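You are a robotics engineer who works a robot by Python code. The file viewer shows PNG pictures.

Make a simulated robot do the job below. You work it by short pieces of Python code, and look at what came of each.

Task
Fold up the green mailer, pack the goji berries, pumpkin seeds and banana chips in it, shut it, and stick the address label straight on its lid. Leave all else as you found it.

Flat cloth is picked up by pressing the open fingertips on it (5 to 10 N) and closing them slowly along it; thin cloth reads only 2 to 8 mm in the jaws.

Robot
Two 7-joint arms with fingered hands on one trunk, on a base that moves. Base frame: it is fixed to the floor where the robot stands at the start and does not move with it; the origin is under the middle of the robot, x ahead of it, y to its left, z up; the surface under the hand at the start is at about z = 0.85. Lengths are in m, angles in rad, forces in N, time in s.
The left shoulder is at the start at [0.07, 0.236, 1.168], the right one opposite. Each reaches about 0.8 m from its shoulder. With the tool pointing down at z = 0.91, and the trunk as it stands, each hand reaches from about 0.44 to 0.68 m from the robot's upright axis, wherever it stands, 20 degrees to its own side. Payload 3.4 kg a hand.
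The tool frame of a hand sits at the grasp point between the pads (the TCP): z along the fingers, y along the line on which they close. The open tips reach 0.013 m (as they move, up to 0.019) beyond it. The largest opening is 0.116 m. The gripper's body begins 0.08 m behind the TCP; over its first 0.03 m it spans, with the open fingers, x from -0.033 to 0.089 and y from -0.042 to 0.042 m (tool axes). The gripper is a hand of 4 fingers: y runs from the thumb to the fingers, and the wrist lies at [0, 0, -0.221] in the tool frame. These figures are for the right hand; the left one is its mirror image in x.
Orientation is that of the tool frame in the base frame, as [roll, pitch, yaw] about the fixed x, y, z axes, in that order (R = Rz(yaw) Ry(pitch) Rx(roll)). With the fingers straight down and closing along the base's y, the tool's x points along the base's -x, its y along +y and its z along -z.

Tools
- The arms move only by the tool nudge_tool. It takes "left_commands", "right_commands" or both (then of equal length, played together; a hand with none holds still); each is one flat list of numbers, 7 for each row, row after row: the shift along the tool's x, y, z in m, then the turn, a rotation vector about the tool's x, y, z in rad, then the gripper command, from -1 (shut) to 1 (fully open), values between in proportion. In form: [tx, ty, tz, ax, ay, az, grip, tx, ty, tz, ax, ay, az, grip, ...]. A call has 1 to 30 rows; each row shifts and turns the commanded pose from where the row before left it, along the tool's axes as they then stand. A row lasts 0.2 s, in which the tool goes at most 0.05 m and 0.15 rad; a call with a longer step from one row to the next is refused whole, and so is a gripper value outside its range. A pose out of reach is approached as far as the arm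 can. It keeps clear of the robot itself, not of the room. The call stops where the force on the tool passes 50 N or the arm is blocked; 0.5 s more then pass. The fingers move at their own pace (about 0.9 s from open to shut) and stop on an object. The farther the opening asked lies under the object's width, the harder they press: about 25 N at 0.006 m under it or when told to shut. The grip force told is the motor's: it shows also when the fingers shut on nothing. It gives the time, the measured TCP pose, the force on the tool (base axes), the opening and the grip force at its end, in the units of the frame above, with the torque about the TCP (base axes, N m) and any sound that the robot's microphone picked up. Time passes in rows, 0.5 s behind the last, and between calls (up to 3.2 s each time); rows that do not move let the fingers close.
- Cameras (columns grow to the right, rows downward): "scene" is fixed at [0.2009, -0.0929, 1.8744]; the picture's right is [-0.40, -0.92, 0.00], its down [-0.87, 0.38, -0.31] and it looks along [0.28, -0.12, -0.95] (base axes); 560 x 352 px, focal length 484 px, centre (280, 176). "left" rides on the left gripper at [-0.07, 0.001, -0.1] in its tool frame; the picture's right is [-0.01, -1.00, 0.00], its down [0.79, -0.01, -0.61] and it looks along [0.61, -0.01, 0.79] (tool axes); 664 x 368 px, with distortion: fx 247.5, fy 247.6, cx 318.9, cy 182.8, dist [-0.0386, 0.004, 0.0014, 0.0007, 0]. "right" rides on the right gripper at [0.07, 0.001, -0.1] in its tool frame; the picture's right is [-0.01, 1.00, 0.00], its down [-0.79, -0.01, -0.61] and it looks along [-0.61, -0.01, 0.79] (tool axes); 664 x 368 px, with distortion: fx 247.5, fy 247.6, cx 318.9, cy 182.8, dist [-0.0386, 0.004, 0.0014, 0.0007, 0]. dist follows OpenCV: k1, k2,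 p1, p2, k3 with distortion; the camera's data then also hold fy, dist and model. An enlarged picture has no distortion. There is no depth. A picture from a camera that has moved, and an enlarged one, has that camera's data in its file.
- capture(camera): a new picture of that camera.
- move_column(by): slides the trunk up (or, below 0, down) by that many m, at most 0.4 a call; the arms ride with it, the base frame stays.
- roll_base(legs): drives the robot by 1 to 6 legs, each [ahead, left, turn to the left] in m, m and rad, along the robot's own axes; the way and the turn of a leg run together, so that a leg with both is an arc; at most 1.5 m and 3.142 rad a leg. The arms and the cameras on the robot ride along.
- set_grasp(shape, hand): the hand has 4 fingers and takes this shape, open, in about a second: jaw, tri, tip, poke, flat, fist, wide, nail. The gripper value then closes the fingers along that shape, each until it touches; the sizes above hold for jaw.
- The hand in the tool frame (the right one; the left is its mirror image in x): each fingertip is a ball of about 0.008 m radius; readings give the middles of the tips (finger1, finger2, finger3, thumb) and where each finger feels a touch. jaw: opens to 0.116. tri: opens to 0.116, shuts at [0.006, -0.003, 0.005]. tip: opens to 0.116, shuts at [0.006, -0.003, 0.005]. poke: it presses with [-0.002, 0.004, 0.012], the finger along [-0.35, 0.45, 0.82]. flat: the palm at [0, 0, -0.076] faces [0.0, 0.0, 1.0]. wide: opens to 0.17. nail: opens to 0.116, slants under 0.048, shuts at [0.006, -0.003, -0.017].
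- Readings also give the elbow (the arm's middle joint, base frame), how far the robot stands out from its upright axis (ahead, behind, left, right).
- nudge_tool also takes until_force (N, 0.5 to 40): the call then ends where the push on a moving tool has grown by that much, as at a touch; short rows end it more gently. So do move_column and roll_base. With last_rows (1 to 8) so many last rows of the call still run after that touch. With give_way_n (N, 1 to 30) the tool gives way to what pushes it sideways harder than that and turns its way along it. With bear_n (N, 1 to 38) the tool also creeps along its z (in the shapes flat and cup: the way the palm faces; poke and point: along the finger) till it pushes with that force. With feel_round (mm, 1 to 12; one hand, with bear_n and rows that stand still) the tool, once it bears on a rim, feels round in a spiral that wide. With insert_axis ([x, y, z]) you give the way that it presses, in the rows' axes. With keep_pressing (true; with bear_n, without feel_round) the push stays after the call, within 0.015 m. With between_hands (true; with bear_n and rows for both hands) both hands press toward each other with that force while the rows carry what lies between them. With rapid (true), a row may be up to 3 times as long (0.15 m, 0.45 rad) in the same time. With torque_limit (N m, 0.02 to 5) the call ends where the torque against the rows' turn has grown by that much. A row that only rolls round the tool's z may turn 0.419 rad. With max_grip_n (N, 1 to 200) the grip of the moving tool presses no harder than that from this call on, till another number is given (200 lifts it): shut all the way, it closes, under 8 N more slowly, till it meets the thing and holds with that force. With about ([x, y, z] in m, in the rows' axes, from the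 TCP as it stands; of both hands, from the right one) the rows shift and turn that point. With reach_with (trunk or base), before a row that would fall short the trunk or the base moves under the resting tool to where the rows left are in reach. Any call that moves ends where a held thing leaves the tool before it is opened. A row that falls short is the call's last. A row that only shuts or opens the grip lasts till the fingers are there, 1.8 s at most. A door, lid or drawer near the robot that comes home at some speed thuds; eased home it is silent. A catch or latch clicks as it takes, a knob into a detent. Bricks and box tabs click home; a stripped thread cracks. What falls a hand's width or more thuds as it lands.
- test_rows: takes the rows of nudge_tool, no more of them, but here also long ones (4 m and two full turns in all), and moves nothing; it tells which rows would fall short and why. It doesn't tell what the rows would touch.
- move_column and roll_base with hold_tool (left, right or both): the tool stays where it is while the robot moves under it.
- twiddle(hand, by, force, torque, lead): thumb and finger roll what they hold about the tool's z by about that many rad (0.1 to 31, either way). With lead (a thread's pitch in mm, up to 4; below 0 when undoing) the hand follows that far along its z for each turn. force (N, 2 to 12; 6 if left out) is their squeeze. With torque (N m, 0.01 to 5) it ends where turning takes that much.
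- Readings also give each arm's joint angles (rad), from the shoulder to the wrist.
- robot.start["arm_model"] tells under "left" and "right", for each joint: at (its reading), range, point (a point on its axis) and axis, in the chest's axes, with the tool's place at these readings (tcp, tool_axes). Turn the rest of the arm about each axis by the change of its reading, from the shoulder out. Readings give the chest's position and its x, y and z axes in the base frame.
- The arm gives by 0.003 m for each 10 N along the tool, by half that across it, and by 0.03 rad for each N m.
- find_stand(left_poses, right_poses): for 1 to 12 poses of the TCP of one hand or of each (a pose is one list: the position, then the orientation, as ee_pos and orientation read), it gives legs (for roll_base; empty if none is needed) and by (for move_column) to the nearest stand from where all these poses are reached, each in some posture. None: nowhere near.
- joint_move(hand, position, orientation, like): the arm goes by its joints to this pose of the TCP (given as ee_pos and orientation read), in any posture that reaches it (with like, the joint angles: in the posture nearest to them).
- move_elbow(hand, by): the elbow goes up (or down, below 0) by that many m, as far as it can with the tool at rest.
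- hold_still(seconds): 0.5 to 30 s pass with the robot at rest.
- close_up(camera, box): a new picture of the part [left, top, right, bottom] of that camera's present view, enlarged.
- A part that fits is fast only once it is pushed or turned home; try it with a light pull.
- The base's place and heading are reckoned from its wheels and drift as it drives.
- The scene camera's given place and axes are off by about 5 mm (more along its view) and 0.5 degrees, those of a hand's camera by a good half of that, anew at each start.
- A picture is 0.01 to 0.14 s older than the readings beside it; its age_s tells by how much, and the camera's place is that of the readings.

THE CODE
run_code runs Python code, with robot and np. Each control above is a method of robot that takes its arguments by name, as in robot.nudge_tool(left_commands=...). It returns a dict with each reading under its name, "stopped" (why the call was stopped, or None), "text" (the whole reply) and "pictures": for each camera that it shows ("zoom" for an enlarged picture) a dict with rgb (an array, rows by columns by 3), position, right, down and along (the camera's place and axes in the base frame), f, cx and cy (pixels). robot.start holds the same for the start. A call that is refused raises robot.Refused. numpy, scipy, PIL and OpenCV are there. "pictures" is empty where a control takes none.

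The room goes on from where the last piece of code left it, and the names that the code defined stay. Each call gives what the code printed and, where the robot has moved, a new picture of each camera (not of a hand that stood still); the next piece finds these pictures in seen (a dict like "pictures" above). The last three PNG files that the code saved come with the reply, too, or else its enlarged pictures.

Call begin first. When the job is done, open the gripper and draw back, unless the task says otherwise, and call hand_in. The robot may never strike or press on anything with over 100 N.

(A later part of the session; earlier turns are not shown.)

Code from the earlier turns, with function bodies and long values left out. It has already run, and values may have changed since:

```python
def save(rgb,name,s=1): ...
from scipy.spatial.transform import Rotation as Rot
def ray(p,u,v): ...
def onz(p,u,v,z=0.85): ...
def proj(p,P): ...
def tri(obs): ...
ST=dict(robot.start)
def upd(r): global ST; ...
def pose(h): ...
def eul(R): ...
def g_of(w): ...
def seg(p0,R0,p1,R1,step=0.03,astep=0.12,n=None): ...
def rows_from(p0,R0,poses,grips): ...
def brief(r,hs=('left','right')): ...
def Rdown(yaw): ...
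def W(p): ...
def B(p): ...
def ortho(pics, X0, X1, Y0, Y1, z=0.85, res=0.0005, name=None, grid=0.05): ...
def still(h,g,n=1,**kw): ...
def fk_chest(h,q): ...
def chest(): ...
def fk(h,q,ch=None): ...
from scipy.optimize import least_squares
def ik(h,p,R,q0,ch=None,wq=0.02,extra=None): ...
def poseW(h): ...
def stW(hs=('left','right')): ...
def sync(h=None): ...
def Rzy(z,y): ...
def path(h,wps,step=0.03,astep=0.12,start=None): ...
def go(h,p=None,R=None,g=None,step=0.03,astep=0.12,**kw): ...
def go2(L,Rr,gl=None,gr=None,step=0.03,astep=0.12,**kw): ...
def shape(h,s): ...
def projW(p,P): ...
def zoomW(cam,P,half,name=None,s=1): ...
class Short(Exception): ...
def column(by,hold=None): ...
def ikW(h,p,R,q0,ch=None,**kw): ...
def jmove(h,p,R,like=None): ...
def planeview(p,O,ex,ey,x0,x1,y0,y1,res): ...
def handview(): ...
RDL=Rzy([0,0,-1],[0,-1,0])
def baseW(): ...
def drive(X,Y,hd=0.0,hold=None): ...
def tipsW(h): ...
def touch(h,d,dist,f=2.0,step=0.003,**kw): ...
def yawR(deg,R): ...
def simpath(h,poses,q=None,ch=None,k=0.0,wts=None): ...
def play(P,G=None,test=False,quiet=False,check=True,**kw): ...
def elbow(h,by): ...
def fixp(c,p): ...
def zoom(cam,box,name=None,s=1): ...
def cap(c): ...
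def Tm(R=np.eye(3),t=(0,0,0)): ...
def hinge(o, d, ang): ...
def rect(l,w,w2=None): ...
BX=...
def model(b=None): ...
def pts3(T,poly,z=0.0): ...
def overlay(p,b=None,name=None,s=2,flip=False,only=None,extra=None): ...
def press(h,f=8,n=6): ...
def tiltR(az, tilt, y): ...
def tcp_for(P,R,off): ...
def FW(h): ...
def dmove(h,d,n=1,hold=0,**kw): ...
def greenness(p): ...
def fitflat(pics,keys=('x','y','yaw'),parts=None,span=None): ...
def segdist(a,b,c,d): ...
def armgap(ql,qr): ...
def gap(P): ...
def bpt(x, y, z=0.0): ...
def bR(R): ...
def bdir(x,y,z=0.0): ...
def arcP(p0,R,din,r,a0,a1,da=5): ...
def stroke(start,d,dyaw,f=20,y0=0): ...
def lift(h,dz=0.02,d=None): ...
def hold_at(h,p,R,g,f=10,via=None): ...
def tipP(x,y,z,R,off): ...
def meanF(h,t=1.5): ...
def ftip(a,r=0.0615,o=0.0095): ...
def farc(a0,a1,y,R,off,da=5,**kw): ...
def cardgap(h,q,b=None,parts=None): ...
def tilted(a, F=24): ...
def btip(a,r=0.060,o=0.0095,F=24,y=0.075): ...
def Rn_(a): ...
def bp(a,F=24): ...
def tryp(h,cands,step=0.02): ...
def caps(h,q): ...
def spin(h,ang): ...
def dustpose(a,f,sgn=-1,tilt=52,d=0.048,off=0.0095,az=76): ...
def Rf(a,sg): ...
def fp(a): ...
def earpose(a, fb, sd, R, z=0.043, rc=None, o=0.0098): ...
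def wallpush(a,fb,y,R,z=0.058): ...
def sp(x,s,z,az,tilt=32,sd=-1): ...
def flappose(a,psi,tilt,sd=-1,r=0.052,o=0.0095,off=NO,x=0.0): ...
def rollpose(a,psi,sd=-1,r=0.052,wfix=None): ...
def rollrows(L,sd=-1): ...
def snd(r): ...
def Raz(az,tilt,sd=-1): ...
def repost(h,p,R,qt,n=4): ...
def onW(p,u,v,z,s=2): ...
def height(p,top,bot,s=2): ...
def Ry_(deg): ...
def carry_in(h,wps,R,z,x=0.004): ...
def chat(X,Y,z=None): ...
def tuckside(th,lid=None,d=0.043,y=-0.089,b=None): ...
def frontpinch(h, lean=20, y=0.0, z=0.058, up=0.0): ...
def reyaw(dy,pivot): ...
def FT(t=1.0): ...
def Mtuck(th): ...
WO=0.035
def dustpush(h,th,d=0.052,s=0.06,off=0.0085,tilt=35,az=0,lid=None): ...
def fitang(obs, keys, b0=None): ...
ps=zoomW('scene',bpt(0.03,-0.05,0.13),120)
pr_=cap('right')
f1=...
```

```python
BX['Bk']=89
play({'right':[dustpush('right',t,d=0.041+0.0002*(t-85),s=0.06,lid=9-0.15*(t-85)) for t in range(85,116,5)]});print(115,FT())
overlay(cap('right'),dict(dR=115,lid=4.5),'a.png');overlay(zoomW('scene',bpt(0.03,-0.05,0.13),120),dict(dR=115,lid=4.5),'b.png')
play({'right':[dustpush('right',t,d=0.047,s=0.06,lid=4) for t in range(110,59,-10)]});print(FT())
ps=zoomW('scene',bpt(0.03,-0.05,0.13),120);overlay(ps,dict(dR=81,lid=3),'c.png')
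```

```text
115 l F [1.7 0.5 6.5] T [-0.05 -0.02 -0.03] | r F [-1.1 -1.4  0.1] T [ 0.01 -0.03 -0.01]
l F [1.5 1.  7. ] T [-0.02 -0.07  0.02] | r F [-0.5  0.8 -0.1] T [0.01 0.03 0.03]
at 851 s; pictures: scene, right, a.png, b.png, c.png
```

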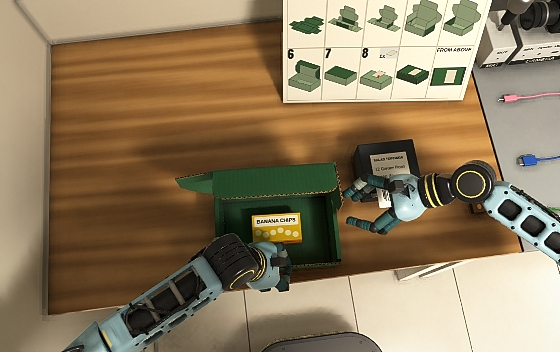

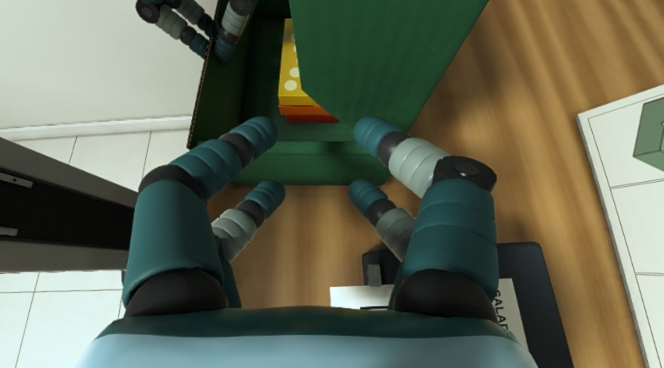

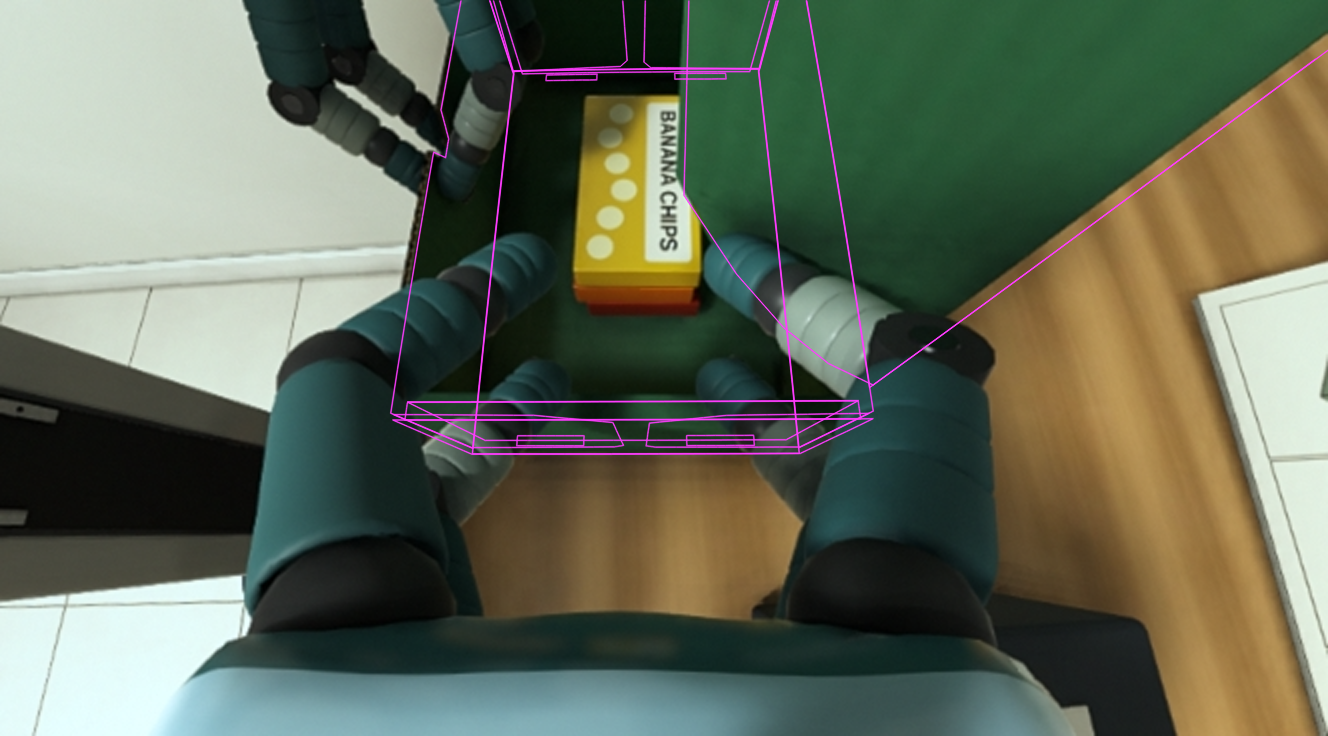

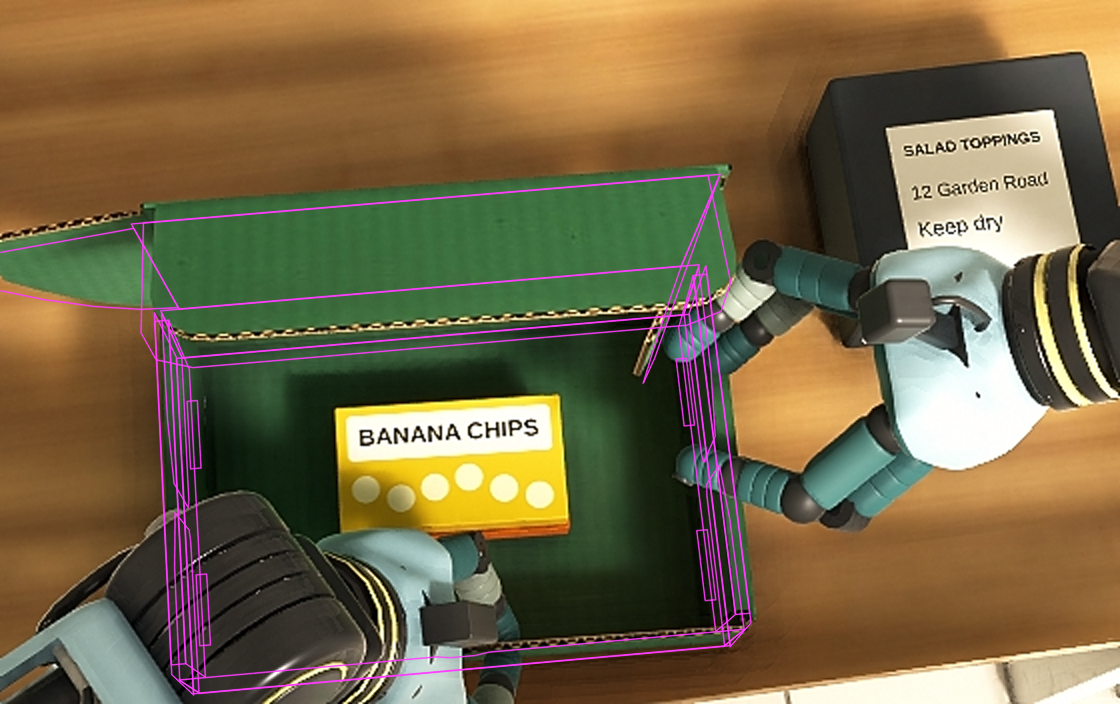

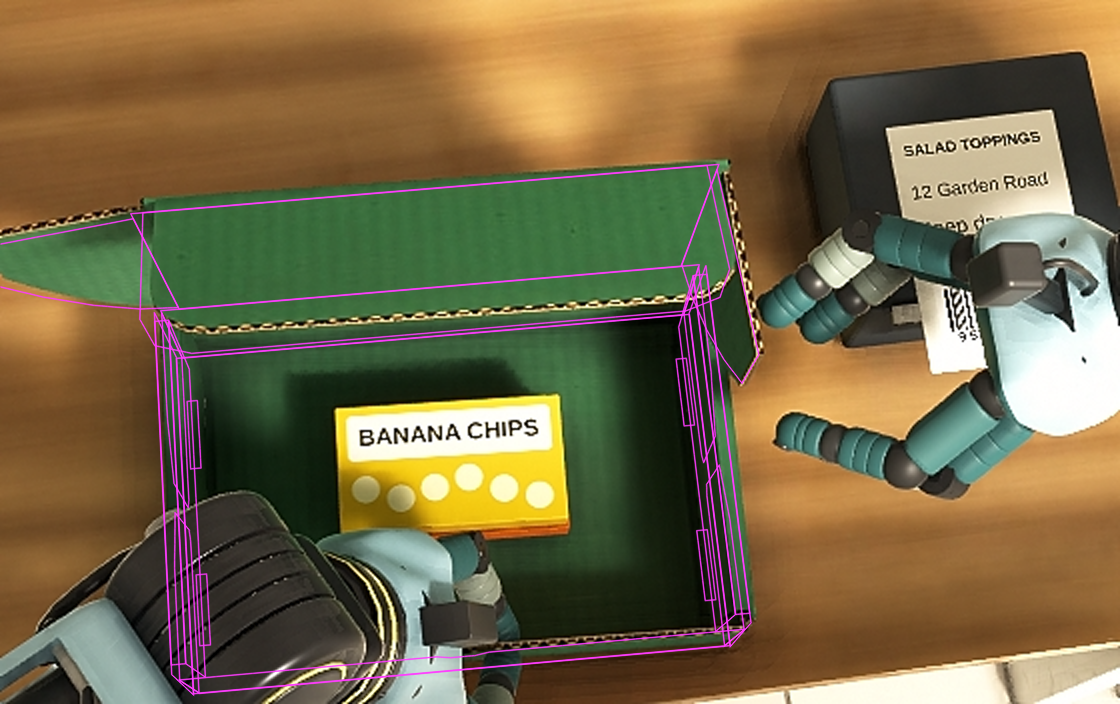

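```python
BX.update(dR=84,lid=3)
p0,R0=dustpush('left',0,off=0.018);print(p0,R0.round(2))
pa=p0+np.array([0,0.04,0.028])
Pl=path('left',[frontpinch('left',up=0.06),((0.35,0.08,1.0),None),((0.41,0.17,1.02),R0),(pa,R0),(p0,R0)],0.025)
P2=[dustpush('left',t) for t in range(0,116,5)]
o=simpath('left',Pl+P2,k=0.1)
for i in list(range(0,len(o),5))+[len(o)-1]: print(i,np.round(o[i][0],2),np.round(o[i][1][3],3),np.round(o[i][1][5],3),np.round((Pl+P2)[i][0],3))
play({'left':Pl+P2},test=True)
print(baseW())
```

```text
[0.4918 0.1138 0.9766] [[ 0.03  1.   -0.04]
 [ 0.57 -0.05 -0.82]
 [-0.82  0.   -0.57]]
0 [ 0.67  0.87 -1.17  2.07  1.08 -1.22 -2.11] [0.17  0.28  1.164] [0.33  0.022 1.139] [ 0.335 -0.054  0.931]
5 [ 0.72  1.12 -1.05  2.17  1.34 -1.25 -2.27] [0.144 0.323 1.214] [0.339 0.089 1.195] [0.342 0.013 0.987]
10 [ 0.67  1.38 -0.97  2.16  1.5  -1.11 -2.71] [0.1   0.351 1.261] [0.336 0.165 1.208] [0.354 0.087 1.001]
15 [ 0.58  1.53 -0.96  2.18  1.59 -0.83 -3.39] [0.073 0.36  1.29 ] [0.316 0.2   1.198] [0.366 0.103 1.005]
20 [ 0.53  1.6  -0.98  2.08  1.96 -0.65 -4.34] [0.061 0.362 1.306] [0.313 0.245 1.18 ] [0.377 0.12  1.009]
25 [ 0.53  1.56 -1.    1.88  2.35 -0.77 -5.3 ] [0.067 0.361 1.295] [0.332 0.291 1.161] [0.388 0.137 1.013]
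30 [ 0.53  1.41 -0.91  1.62  2.43 -1.08 -5.96] [0.089 0.354 1.262] [0.37  0.329 1.149] [0.399 0.153 1.016]
35 [ 0.6   1.19 -0.8   1.33  2.27 -1.45 -6.48] [0.124 0.334 1.223] [0.419 0.351 1.147] [0.41 0.17 1.02]
40 [ 0.84  0.79 -0.81  0.85  2.02 -1.57 -6.51] [0.207 0.266 1.186] [0.5   0.315 1.118] [0.492 0.134 0.991]
45 [ 0.68  0.84 -0.73  1.05  2.01 -1.49 -6.45] [0.181 0.278 1.171] [0.477 0.296 1.103] [0.469 0.115 0.976]
50 [ 0.56  0.9  -0.65  1.21  2.   -1.45 -6.4 ] [0.157 0.29  1.167] [0.455 0.29  1.102] [0.447 0.109 0.975]
55 [ 0.46  0.93 -0.59  1.34  1.99 -1.4  -6.35] [0.14  0.296 1.163] [0.438 0.275 1.101] [0.429 0.094 0.974]
60 [ 0.4   0.92 -0.56  1.44  1.96 -1.36 -6.3 ] [0.132 0.296 1.157] [0.428 0.255 1.101] [0.42  0.074 0.974]
65 [ 0.39  0.88 -0.55  1.48  1.91 -1.33 -6.24] [0.133 0.289 1.149] [0.429 0.232 1.101] [0.42  0.051 0.974]
65 [ 0.39  0.88 -0.55  1.48  1.91 -1.33 -6.24] [0.133 0.289 1.149] [0.429 0.232 1.101] [0.42  0.051 0.974]
left elbow/wrist max Y 0.362
test: left hand would fall short: row 5, 6, 7, 8, 9, 10, 11, 12, 13, 14, 15, 16, 17, 18, 19, 20, 21, 22 (row 5: joint 7 at its end (1 is at the shoulder); short by 0.007 m and 0.209 rad; another posture of the arm reaches the last pose; with reach_with the robot looks for a place from which the rows are in reach)
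(array([-0.0353, -0.1488]), np.float64(-0.0019833074368902914))
at 851 s; pictures: scene
```

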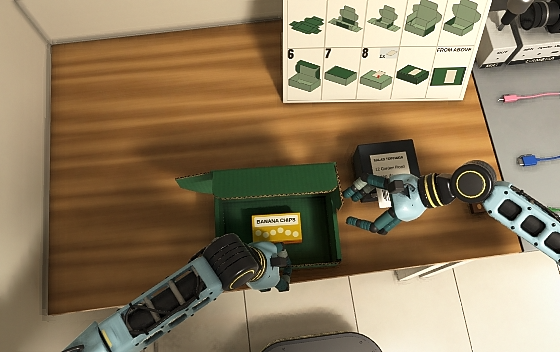

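```python
pu,Ru=frontpinch('left',up=0.06)
Pl=path('left',[(pu,Ru),((0.35,0.02,0.99),tiltR(-90,10,[-1,-1,0])),((0.36,0.09,0.99),RDL),((0.38,0.13,0.99),tiltR(-90,20,[1,-1,0])),((0.42,0.165,1.005),R0),(pa,R0),(p0,R0)],0.025)
o=simpath('left',Pl+P2,k=0.1)
for i in list(range(0,len(o),5))+[len(o)-1]: print(i,np.round(o[i][0],2),np.round(o[i][1][3],3),np.round(o[i][1][5],3),np.round((Pl+P2)[i][0],3),cardgap('left',o[i][0],None,['lid','tuck','dL']))
ok=play({'left':Pl+P2},test=True)
```

```text
0 [ 0.67  0.87 -1.17  2.07  1.08 -1.22 -2.11] [0.17  0.28  1.164] [0.33  0.022 1.139] [ 0.335 -0.054  0.931] (np.float64(0.045), 'tuck', 'wrist')
5 [ 0.75  0.94 -1.09  2.17  1.18 -1.37 -1.8 ] [0.172 0.294 1.187] [0.334 0.036 1.193] [ 0.34  -0.026  0.98 ] (np.float64(0.051), 'tuck', 'body')
10 [ 0.77  0.99 -1.04  2.14  1.23 -1.49 -1.35] [0.168 0.303 1.199] [0.35  0.059 1.208] [0.35 0.02 0.99] (np.float64(0.039), 'tuck', 'body')
15 [ 0.76  1.06 -1.01  2.13  1.18 -1.57 -0.84] [0.157 0.314 1.208] [0.354 0.081 1.211] [0.357 0.07  0.99 ] (np.float64(0.046), 'tuck', 'body')
20 [ 0.7   1.14 -0.91  2.03  1.32 -1.5  -0.5 ] [0.139 0.327 1.22 ] [0.375 0.134 1.209] [0.368 0.105 0.99 ] (np.float64(0.061), 'tuck', 'body')
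25 [ 0.58  1.28 -0.81  1.92  1.57 -1.29 -0.25] [0.111 0.343 1.239] [0.38  0.206 1.198] [0.38 0.13 0.99] (np.float64(0.092), 'dL', 'body')
30 [ 0.57  1.18 -0.74  1.5   1.99 -1.4  -0.25] [0.124 0.332 1.218] [0.422 0.299 1.164] [0.405 0.152 0.999] (np.float64(0.096), 'dL', 'body')
35 [ 0.75  0.9  -0.74  0.99  2.05 -1.59 -0.19] [0.181 0.29  1.19 ] [0.476 0.339 1.132] [0.468 0.158 1.005] (np.float64(0.088), 'dL', 'body')
40 [ 0.72  0.8  -0.73  0.99  1.98 -1.51 -0.18] [0.19  0.27  1.171] [0.486 0.296 1.103] [0.478 0.115 0.976] (np.float64(0.044), 'dL', 'body')
45 [ 0.61  0.87 -0.68  1.15  2.   -1.47 -0.14] [0.166 0.286 1.168] [0.464 0.294 1.102] [0.455 0.113 0.975] (np.float64(0.049), 'dL', 'body')
50 [ 0.51  0.93 -0.64  1.29  2.02 -1.41 -0.09] [0.147 0.296 1.167] [0.444 0.282 1.102] [0.435 0.101 0.975] (np.float64(0.05), 'dL', 'body')
55 [ 0.45  0.95 -0.63  1.4   2.02 -1.35 -0.05] [0.135 0.301 1.166] [0.431 0.264 1.101] [0.423 0.082 0.974] (np.float64(0.047), 'dL', 'body')
60 [ 0.43  0.94 -0.64  1.47  1.99 -1.3   0.  ] [0.134 0.298 1.162] [0.427 0.241 1.101] [0.419 0.06  0.974] (np.float64(0.04), 'dL', 'body')
62 [ 0.44  0.93 -0.64  1.48  1.98 -1.29  0.02] [0.136 0.296 1.159] [0.429 0.232 1.101] [0.42  0.051 0.974] (np.float64(0.036), 'tuck', 'cam')
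left elbow/wrist max Y 0.346
test: every row is in reach
at 851 s; pictures: scene
```

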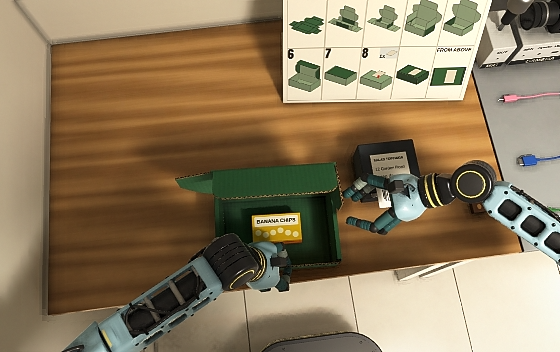

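```python
dmove('left',[0,0,0.004],1);still('left',g_of(WO),2);sync('left')
pa=p0+np.array([0,0.032,0.02])
Pl=path('left',[(pu,Ru),((0.35,0.02,0.99),tiltR(-90,10,[-1,-1,0])),((0.36,0.09,0.99),RDL),((0.38,0.12,0.99),tiltR(-90,20,[1,-1,0])),((0.43,0.146,1.0),R0),(pa,R0),(p0,R0)],0.025)
if play({'left':Pl},test=True): play({'left':Pl})
def fp2(up=0.0,y=0.0):
    p,R=frontpinch('right',y=y,up=up);return (p,R@Rot.from_euler('z',180,degrees=True).as_matrix())
pu2,Ru2=fp2(0.06)
Pr=path('right',[((0.39,-0.23,1.0),None),((0.345,-0.16,0.99),Ru2),(pu2,Ru2)],0.025)
o=simpath('right',Pr+[fp2(0.03),fp2()],k=0.1);print(np.round(o[-1][0],2),[cardgap('right',x[0],None,['lid','tuck','dR'])[0] for x in o][::2])
print('gap',gap({'right':Pr+[fp2(0.03),fp2()]}))
if play({'right':Pr+[fp2(0.03),fp2()]},test=True): play({'right':Pr})
stW()
overlay(cap('right'),None,'a.png');overlay(cap('left'),None,'b.png')
```

```text
left elbow/wrist max Y 0.341
test: every row is in reach
[ 0.85  0.26 -1.44  1.7   0.89 -1.23  1.42] [np.float64(0.085), np.float64(0.08), np.float64(0.054), np.float64(0.046), np.float64(0.046), np.float64(0.048), np.float64(0.055), np.float64(0.042)]
gap 0.17
test: every row is in reach
  left p [0.4917 0.1135 0.9776] y [ 1.   -0.05 -0.  ] z [-0.04 -0.82 -0.58] F [ 0.5 -0.6 -0.4] op 0.0345 elb [0.205 0.258 1.172] q [ 0.76  0.74 -0.7   0.9   1.93 -1.55 -0.18]
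  right p [ 0.3341 -0.0574  0.9751] y [ 1.   -0.04  0.03] z [ 0.04  0.34 -0.94] F [0.4 0.4 0.1] op 0.0338 elb [ 0.26  -0.432  1.16 ] q [ 0.96  0.27 -1.4   1.82  0.99 -1.34  1.49]
at 866 s; pictures: scene, right, left, a.png, b.png
```

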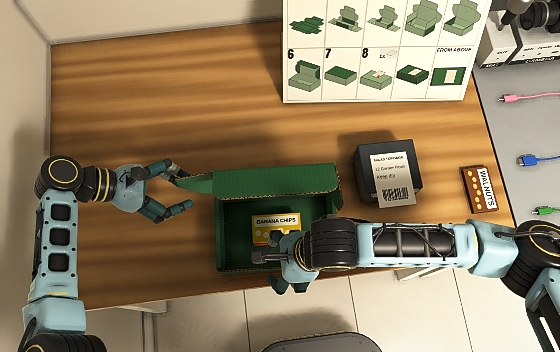

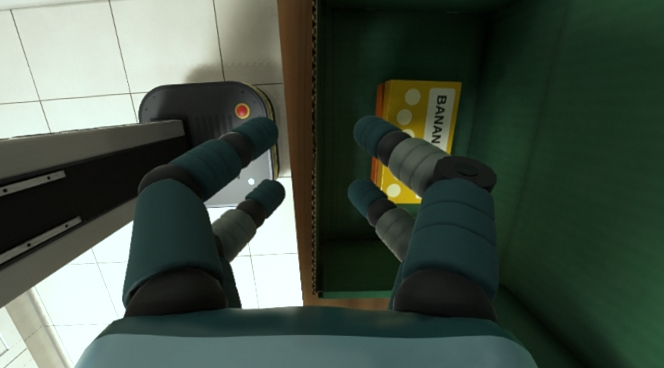

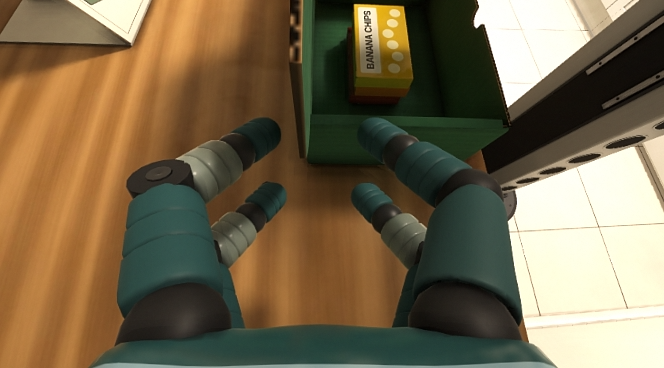

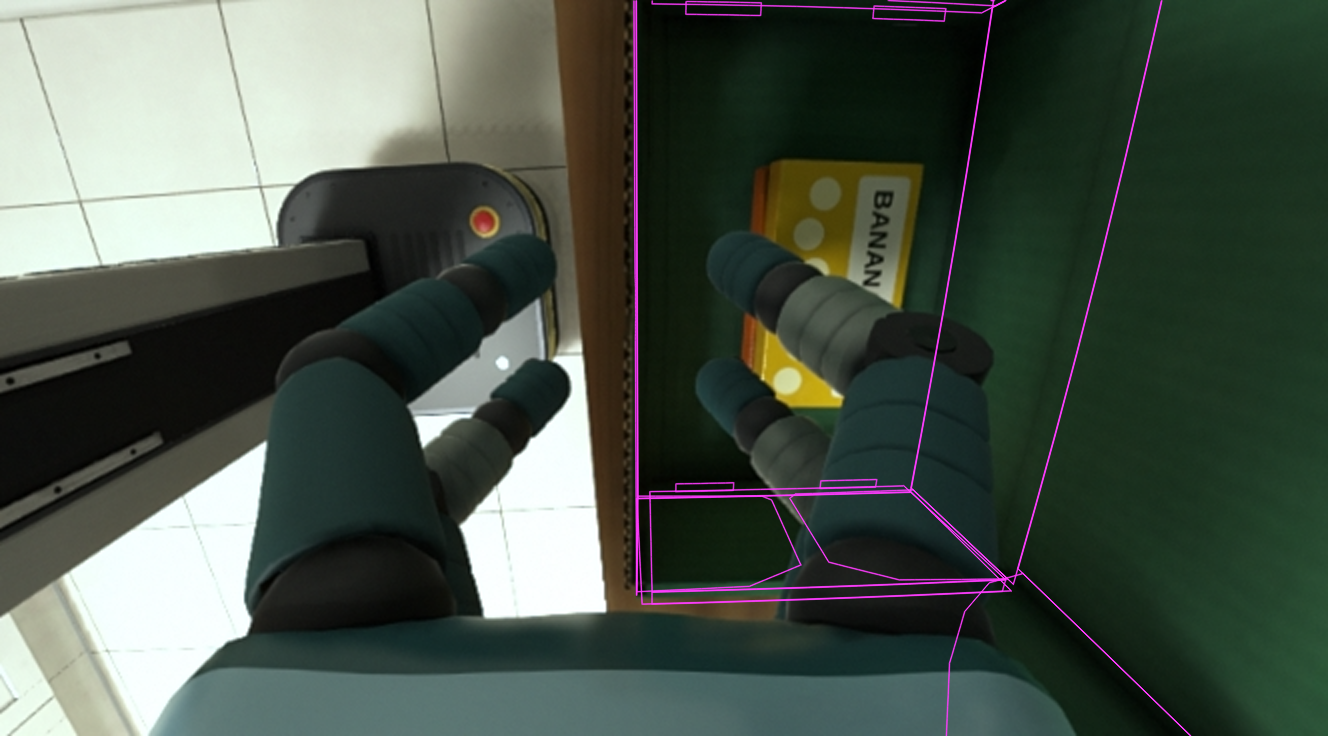

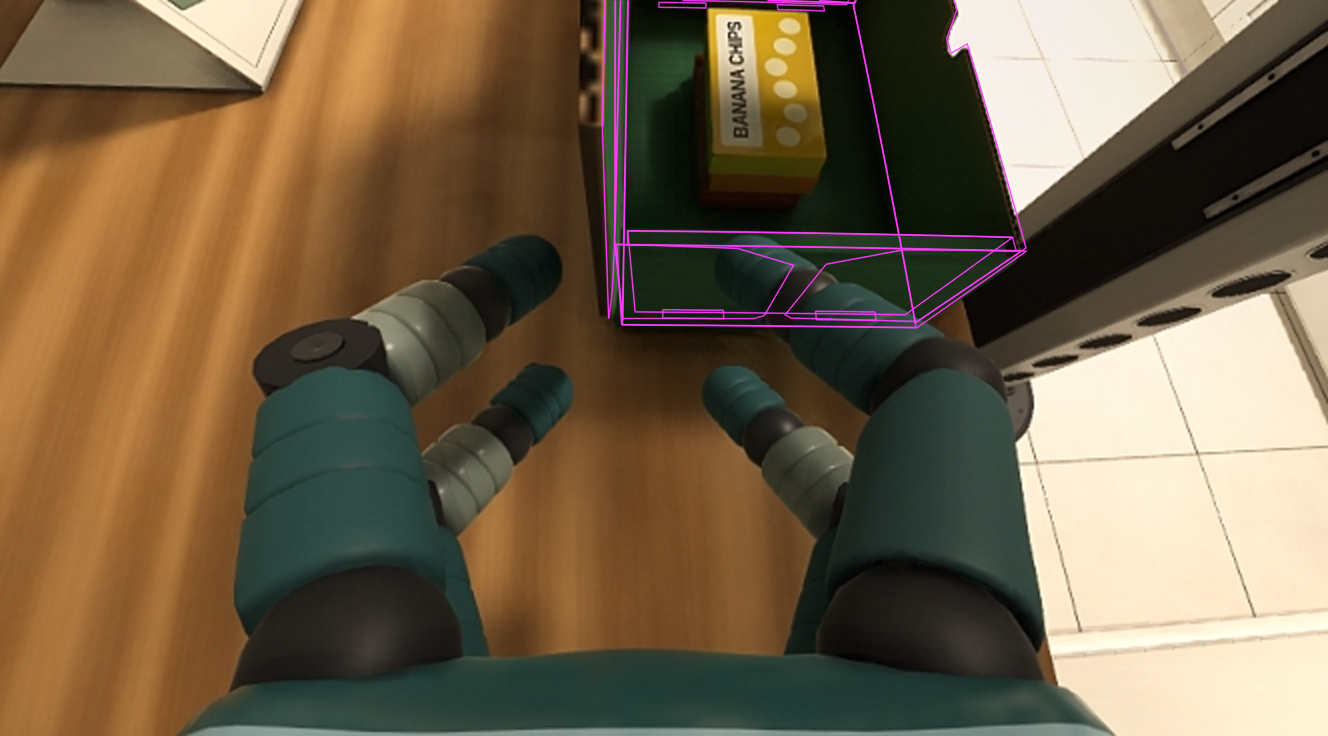

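```python
p,R=fp2();go('right',p+np.array([-0.003,0,0]),R,step=0.012)
still('right',-1,4);print(ST['right_touch'])
dmove('right',[0,0,-0.003],1);print(FT())
overlay(cap('left'),None,'a.png')
BX['lid']=1
play({'left':[dustpush('left',t,d=0.054,s=0.058) for t in range(0,46,5)]});print(45,FT())
overlay(zoomW('scene',bpt(0.03,0.05,0.13),120),dict(dL=30,lid=12),'b.png')
play({'left':[dustpush('left',t,d=0.053,s=0.058) for t in range(50,81,5)]});print(80,FT())
overlay(zoomW('scene',bpt(0.03,0.05,0.13),120),dict(dL=79,lid=10),'c.png')
```

```text
[[0.0193, 0.0028, 0.0036], [-0.0189, 0.0018, 0.0039], [-0.0186, -0.0015, 0.0027], [0.0192, 0.0, 0.0037]]
l F [0.  0.  0.6] T [0.   0.   0.01] | r F [1.9 0.3 4.1] T [-0.03 -0.06  0.07]
45 l F [ 2.4  1.9 -0.7] T [-0.01  0.03  0.08] | r F [-2.5 -1.2  3.4] T [-0.11 -0.08  0.09]
80 l F [ 0.5  1.9 -1. ] T [-0.03  0.03  0.07] | r F [-0.3 -1.3  4.3] T [-0.02 -0.06  0.02]
at 878 s; pictures: scene, right, left, a.png, b.png, c.png
```

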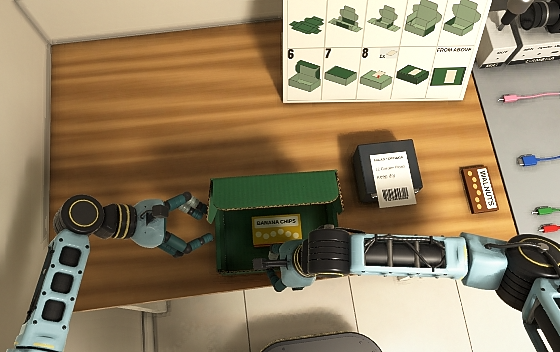

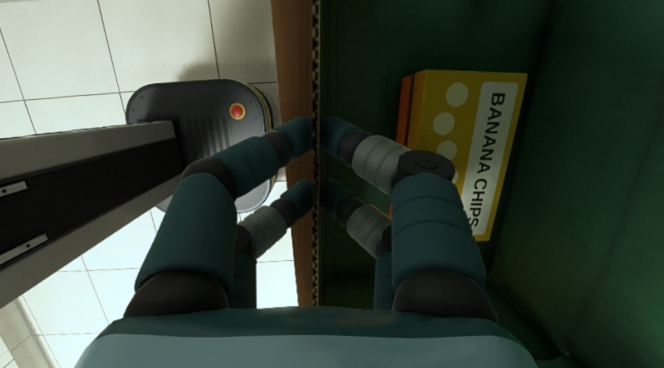

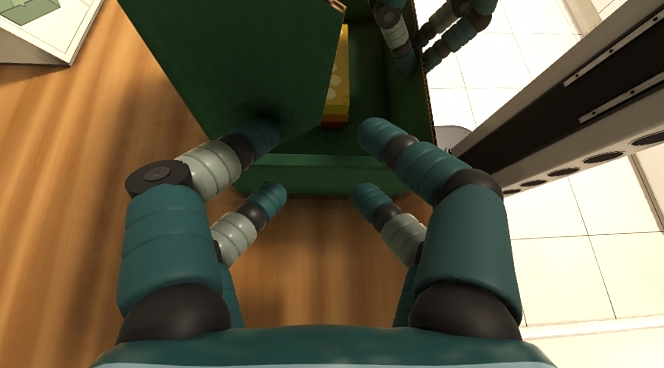

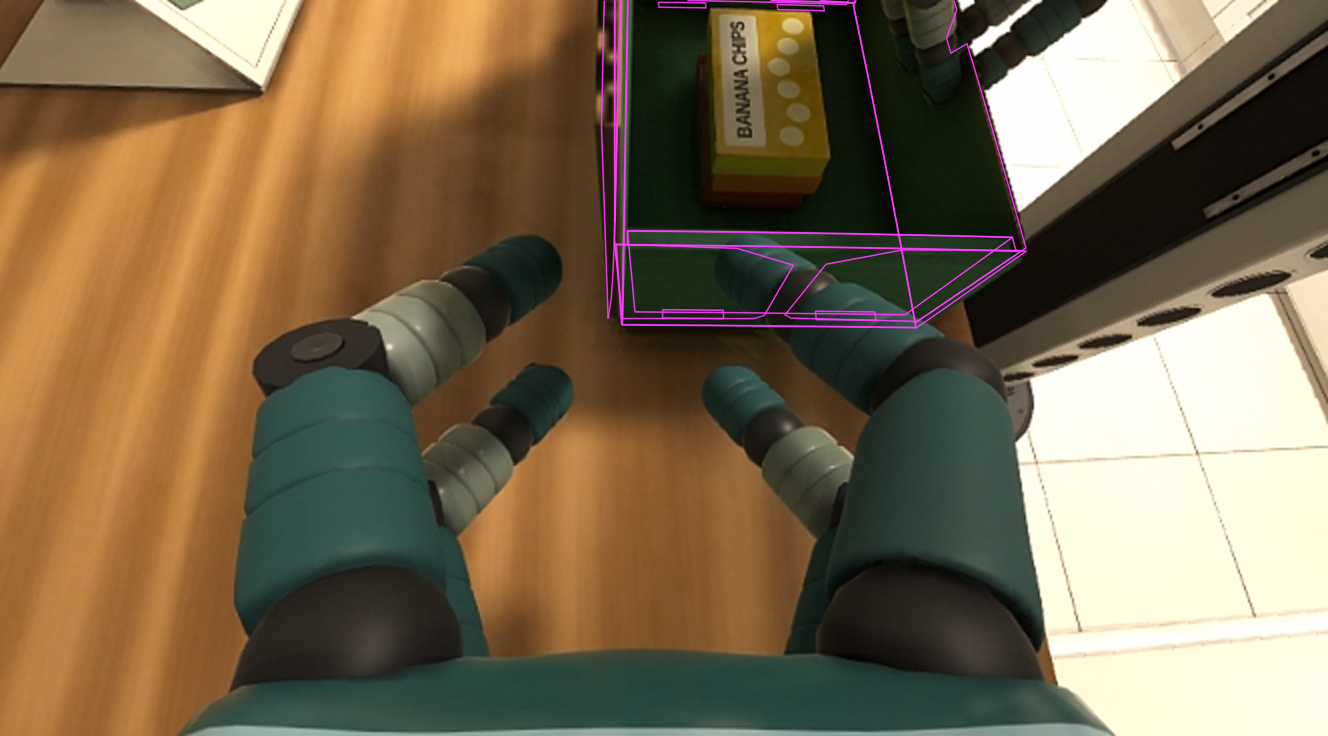

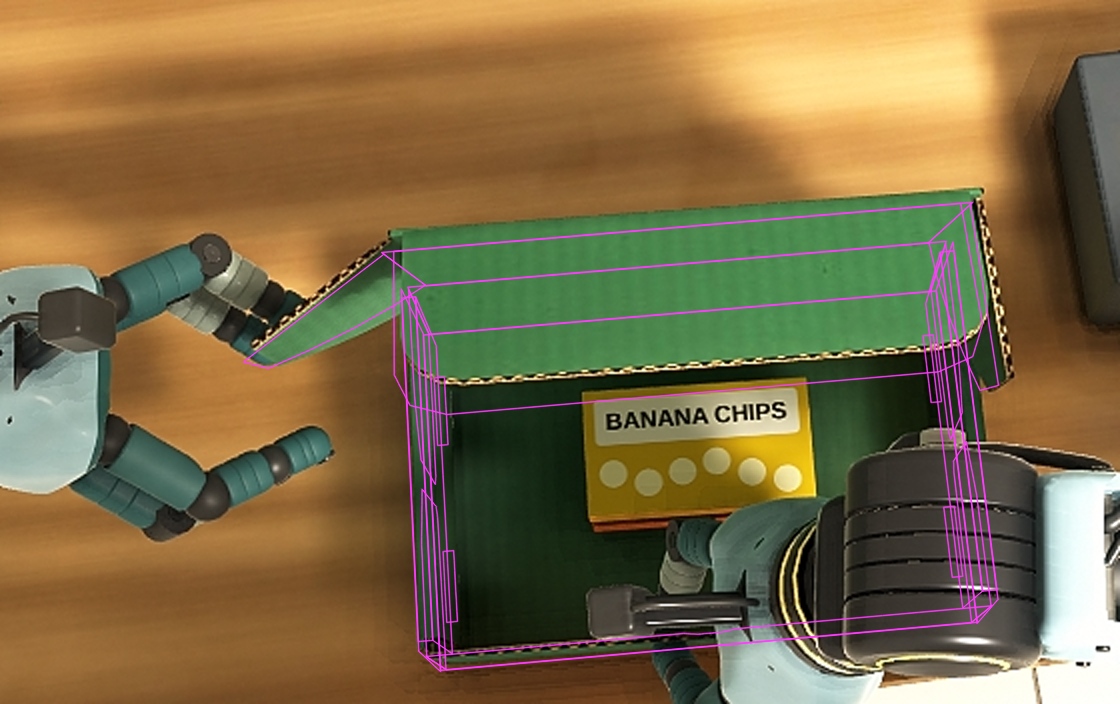

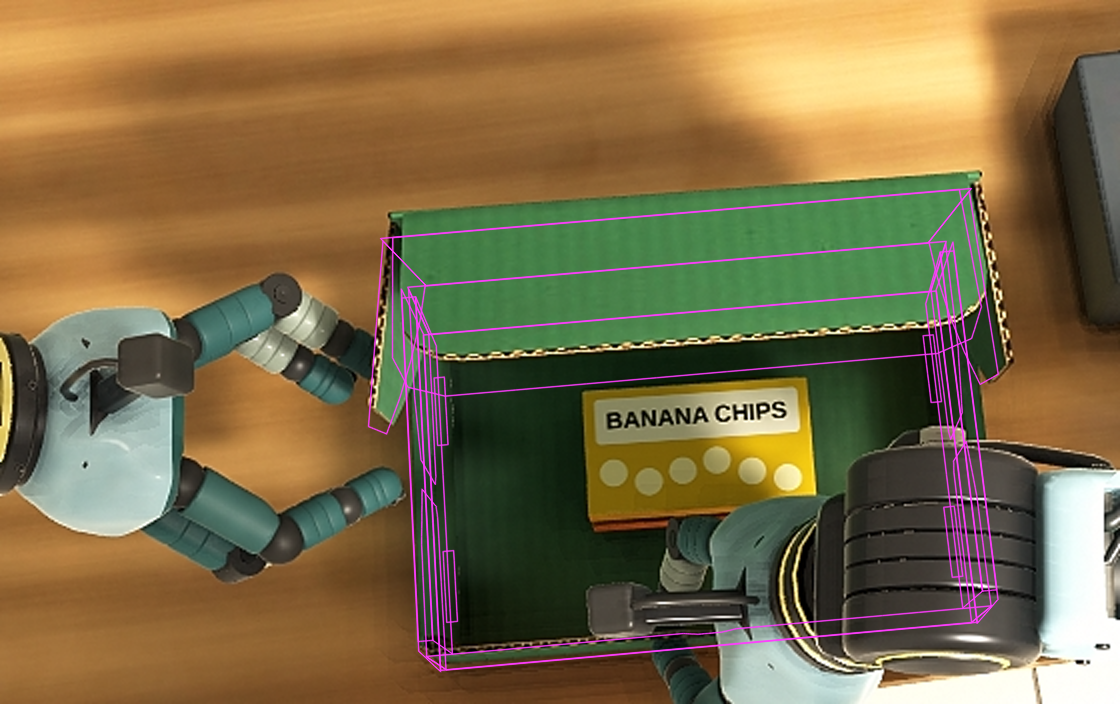

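```python
play({'left':[dustpush('left',t,d=0.044+0.0001*(t-85),s=0.06,lid=7-0.1*(t-85)) for t in (85,90,95,100,105,110,114,117)]});print(117,FT())
overlay(zoomW('scene',bpt(0.03,0.05,0.13),120),dict(dL=117,lid=4),'b.png')
play({'left':[dustpush('left',t,d=0.047,s=0.06,lid=4) for t in range(110,59,-10)]});print(FT())
ps=zoomW('scene',bpt(0.03,0.0,0.13),100);overlay(ps,dict(dL=84,lid=3),'c.png')
overlay(cap('left'),dict(dL=84,lid=3),'a.png')
```

```text
117 l F [-0.8  1.7  0.8] T [-0.03 -0.04  0.  ] | r F [ 2.3 -1.3  4.3] T [-0.03 -0.03  0.  ]
l F [ 0.7  0.1 -0.1] T [-0.   -0.03  0.02] | r F [ 1.5 -1.1  3.5] T [-0.05 -0.01  0.  ]
at 883 s; pictures: scene, left, b.png, c.png, a.png
```

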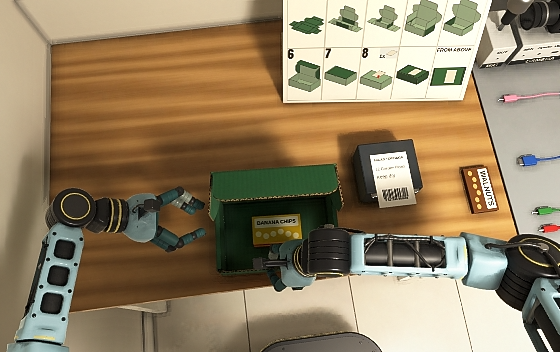

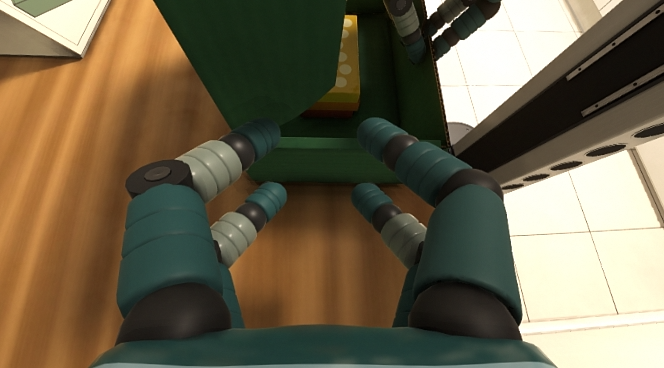

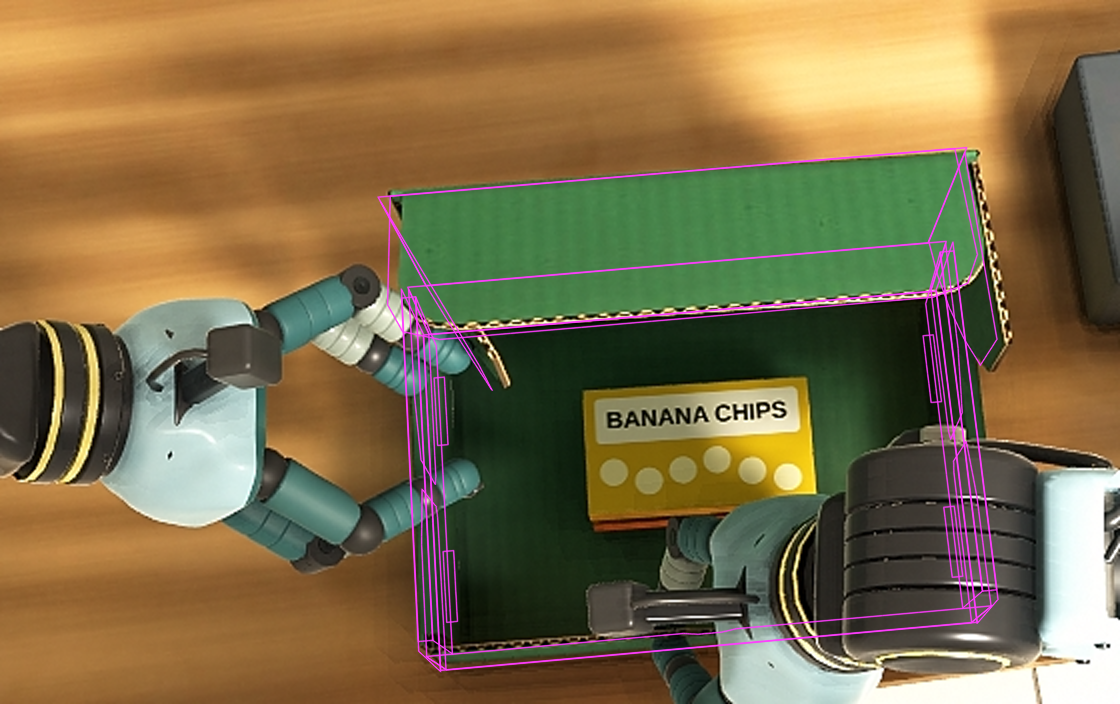

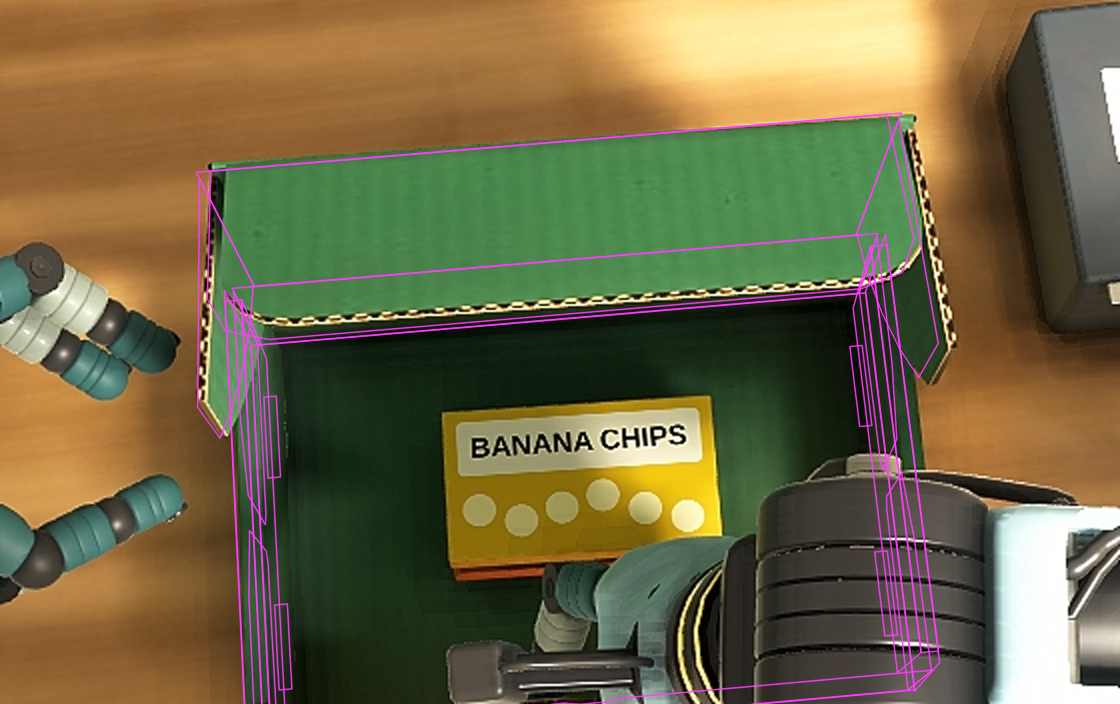

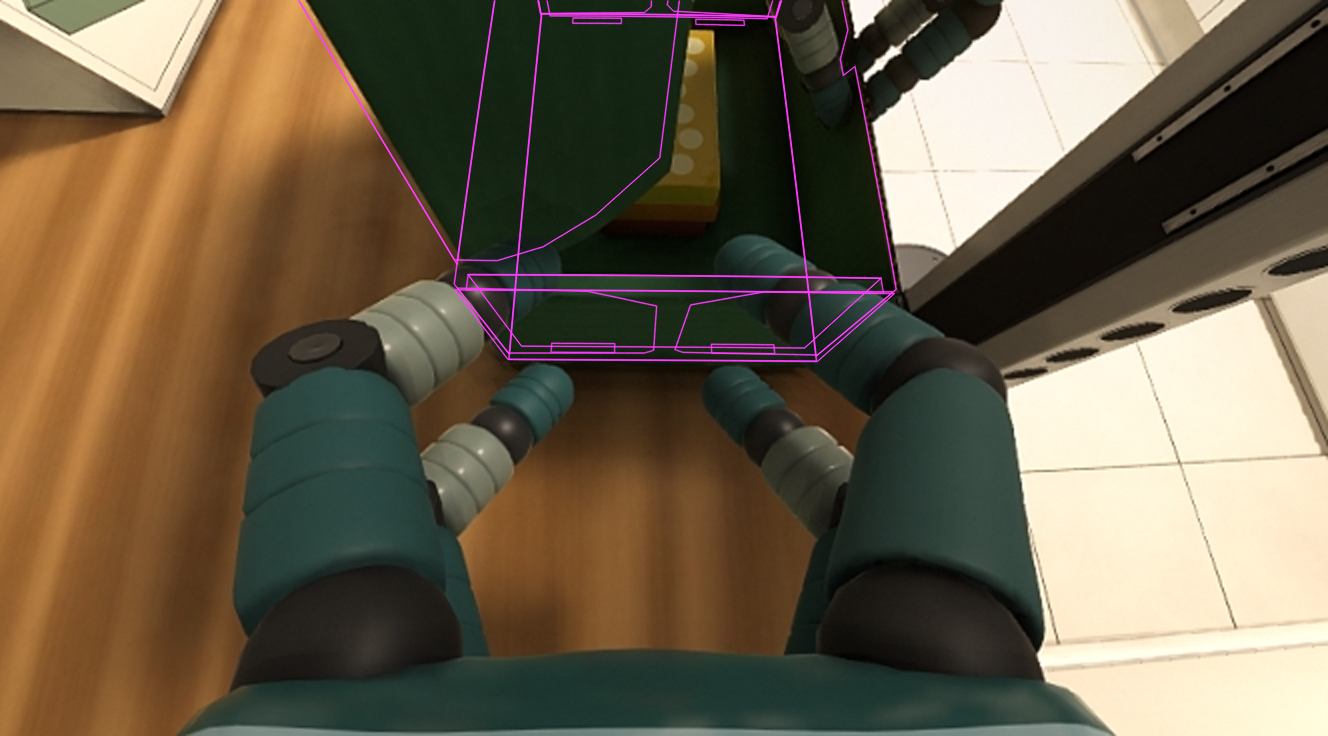

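```python
play({'left':[dustpush('left',t,d=0.047,s=0.06,lid=3) for t in (70,80,90,100,110,116,120,122)]});print(FT())
play({'left':[dustpush('left',t,d=0.047,s=0.06,lid=3) for t in range(115,54,-10)]})
ps=zoomW('scene',bpt(0.03,0.0,0.13),100);overlay(ps,dict(dL=84,lid=3),'c.png')
```

```text
l F [-0.8  0.2  0.4] T [-0.04 -0.02  0.01] | r F [ 1.2 -0.6  3.4] T [-0.05 -0.05  0.01]
at 888 s; pictures: scene, left, c.png
```

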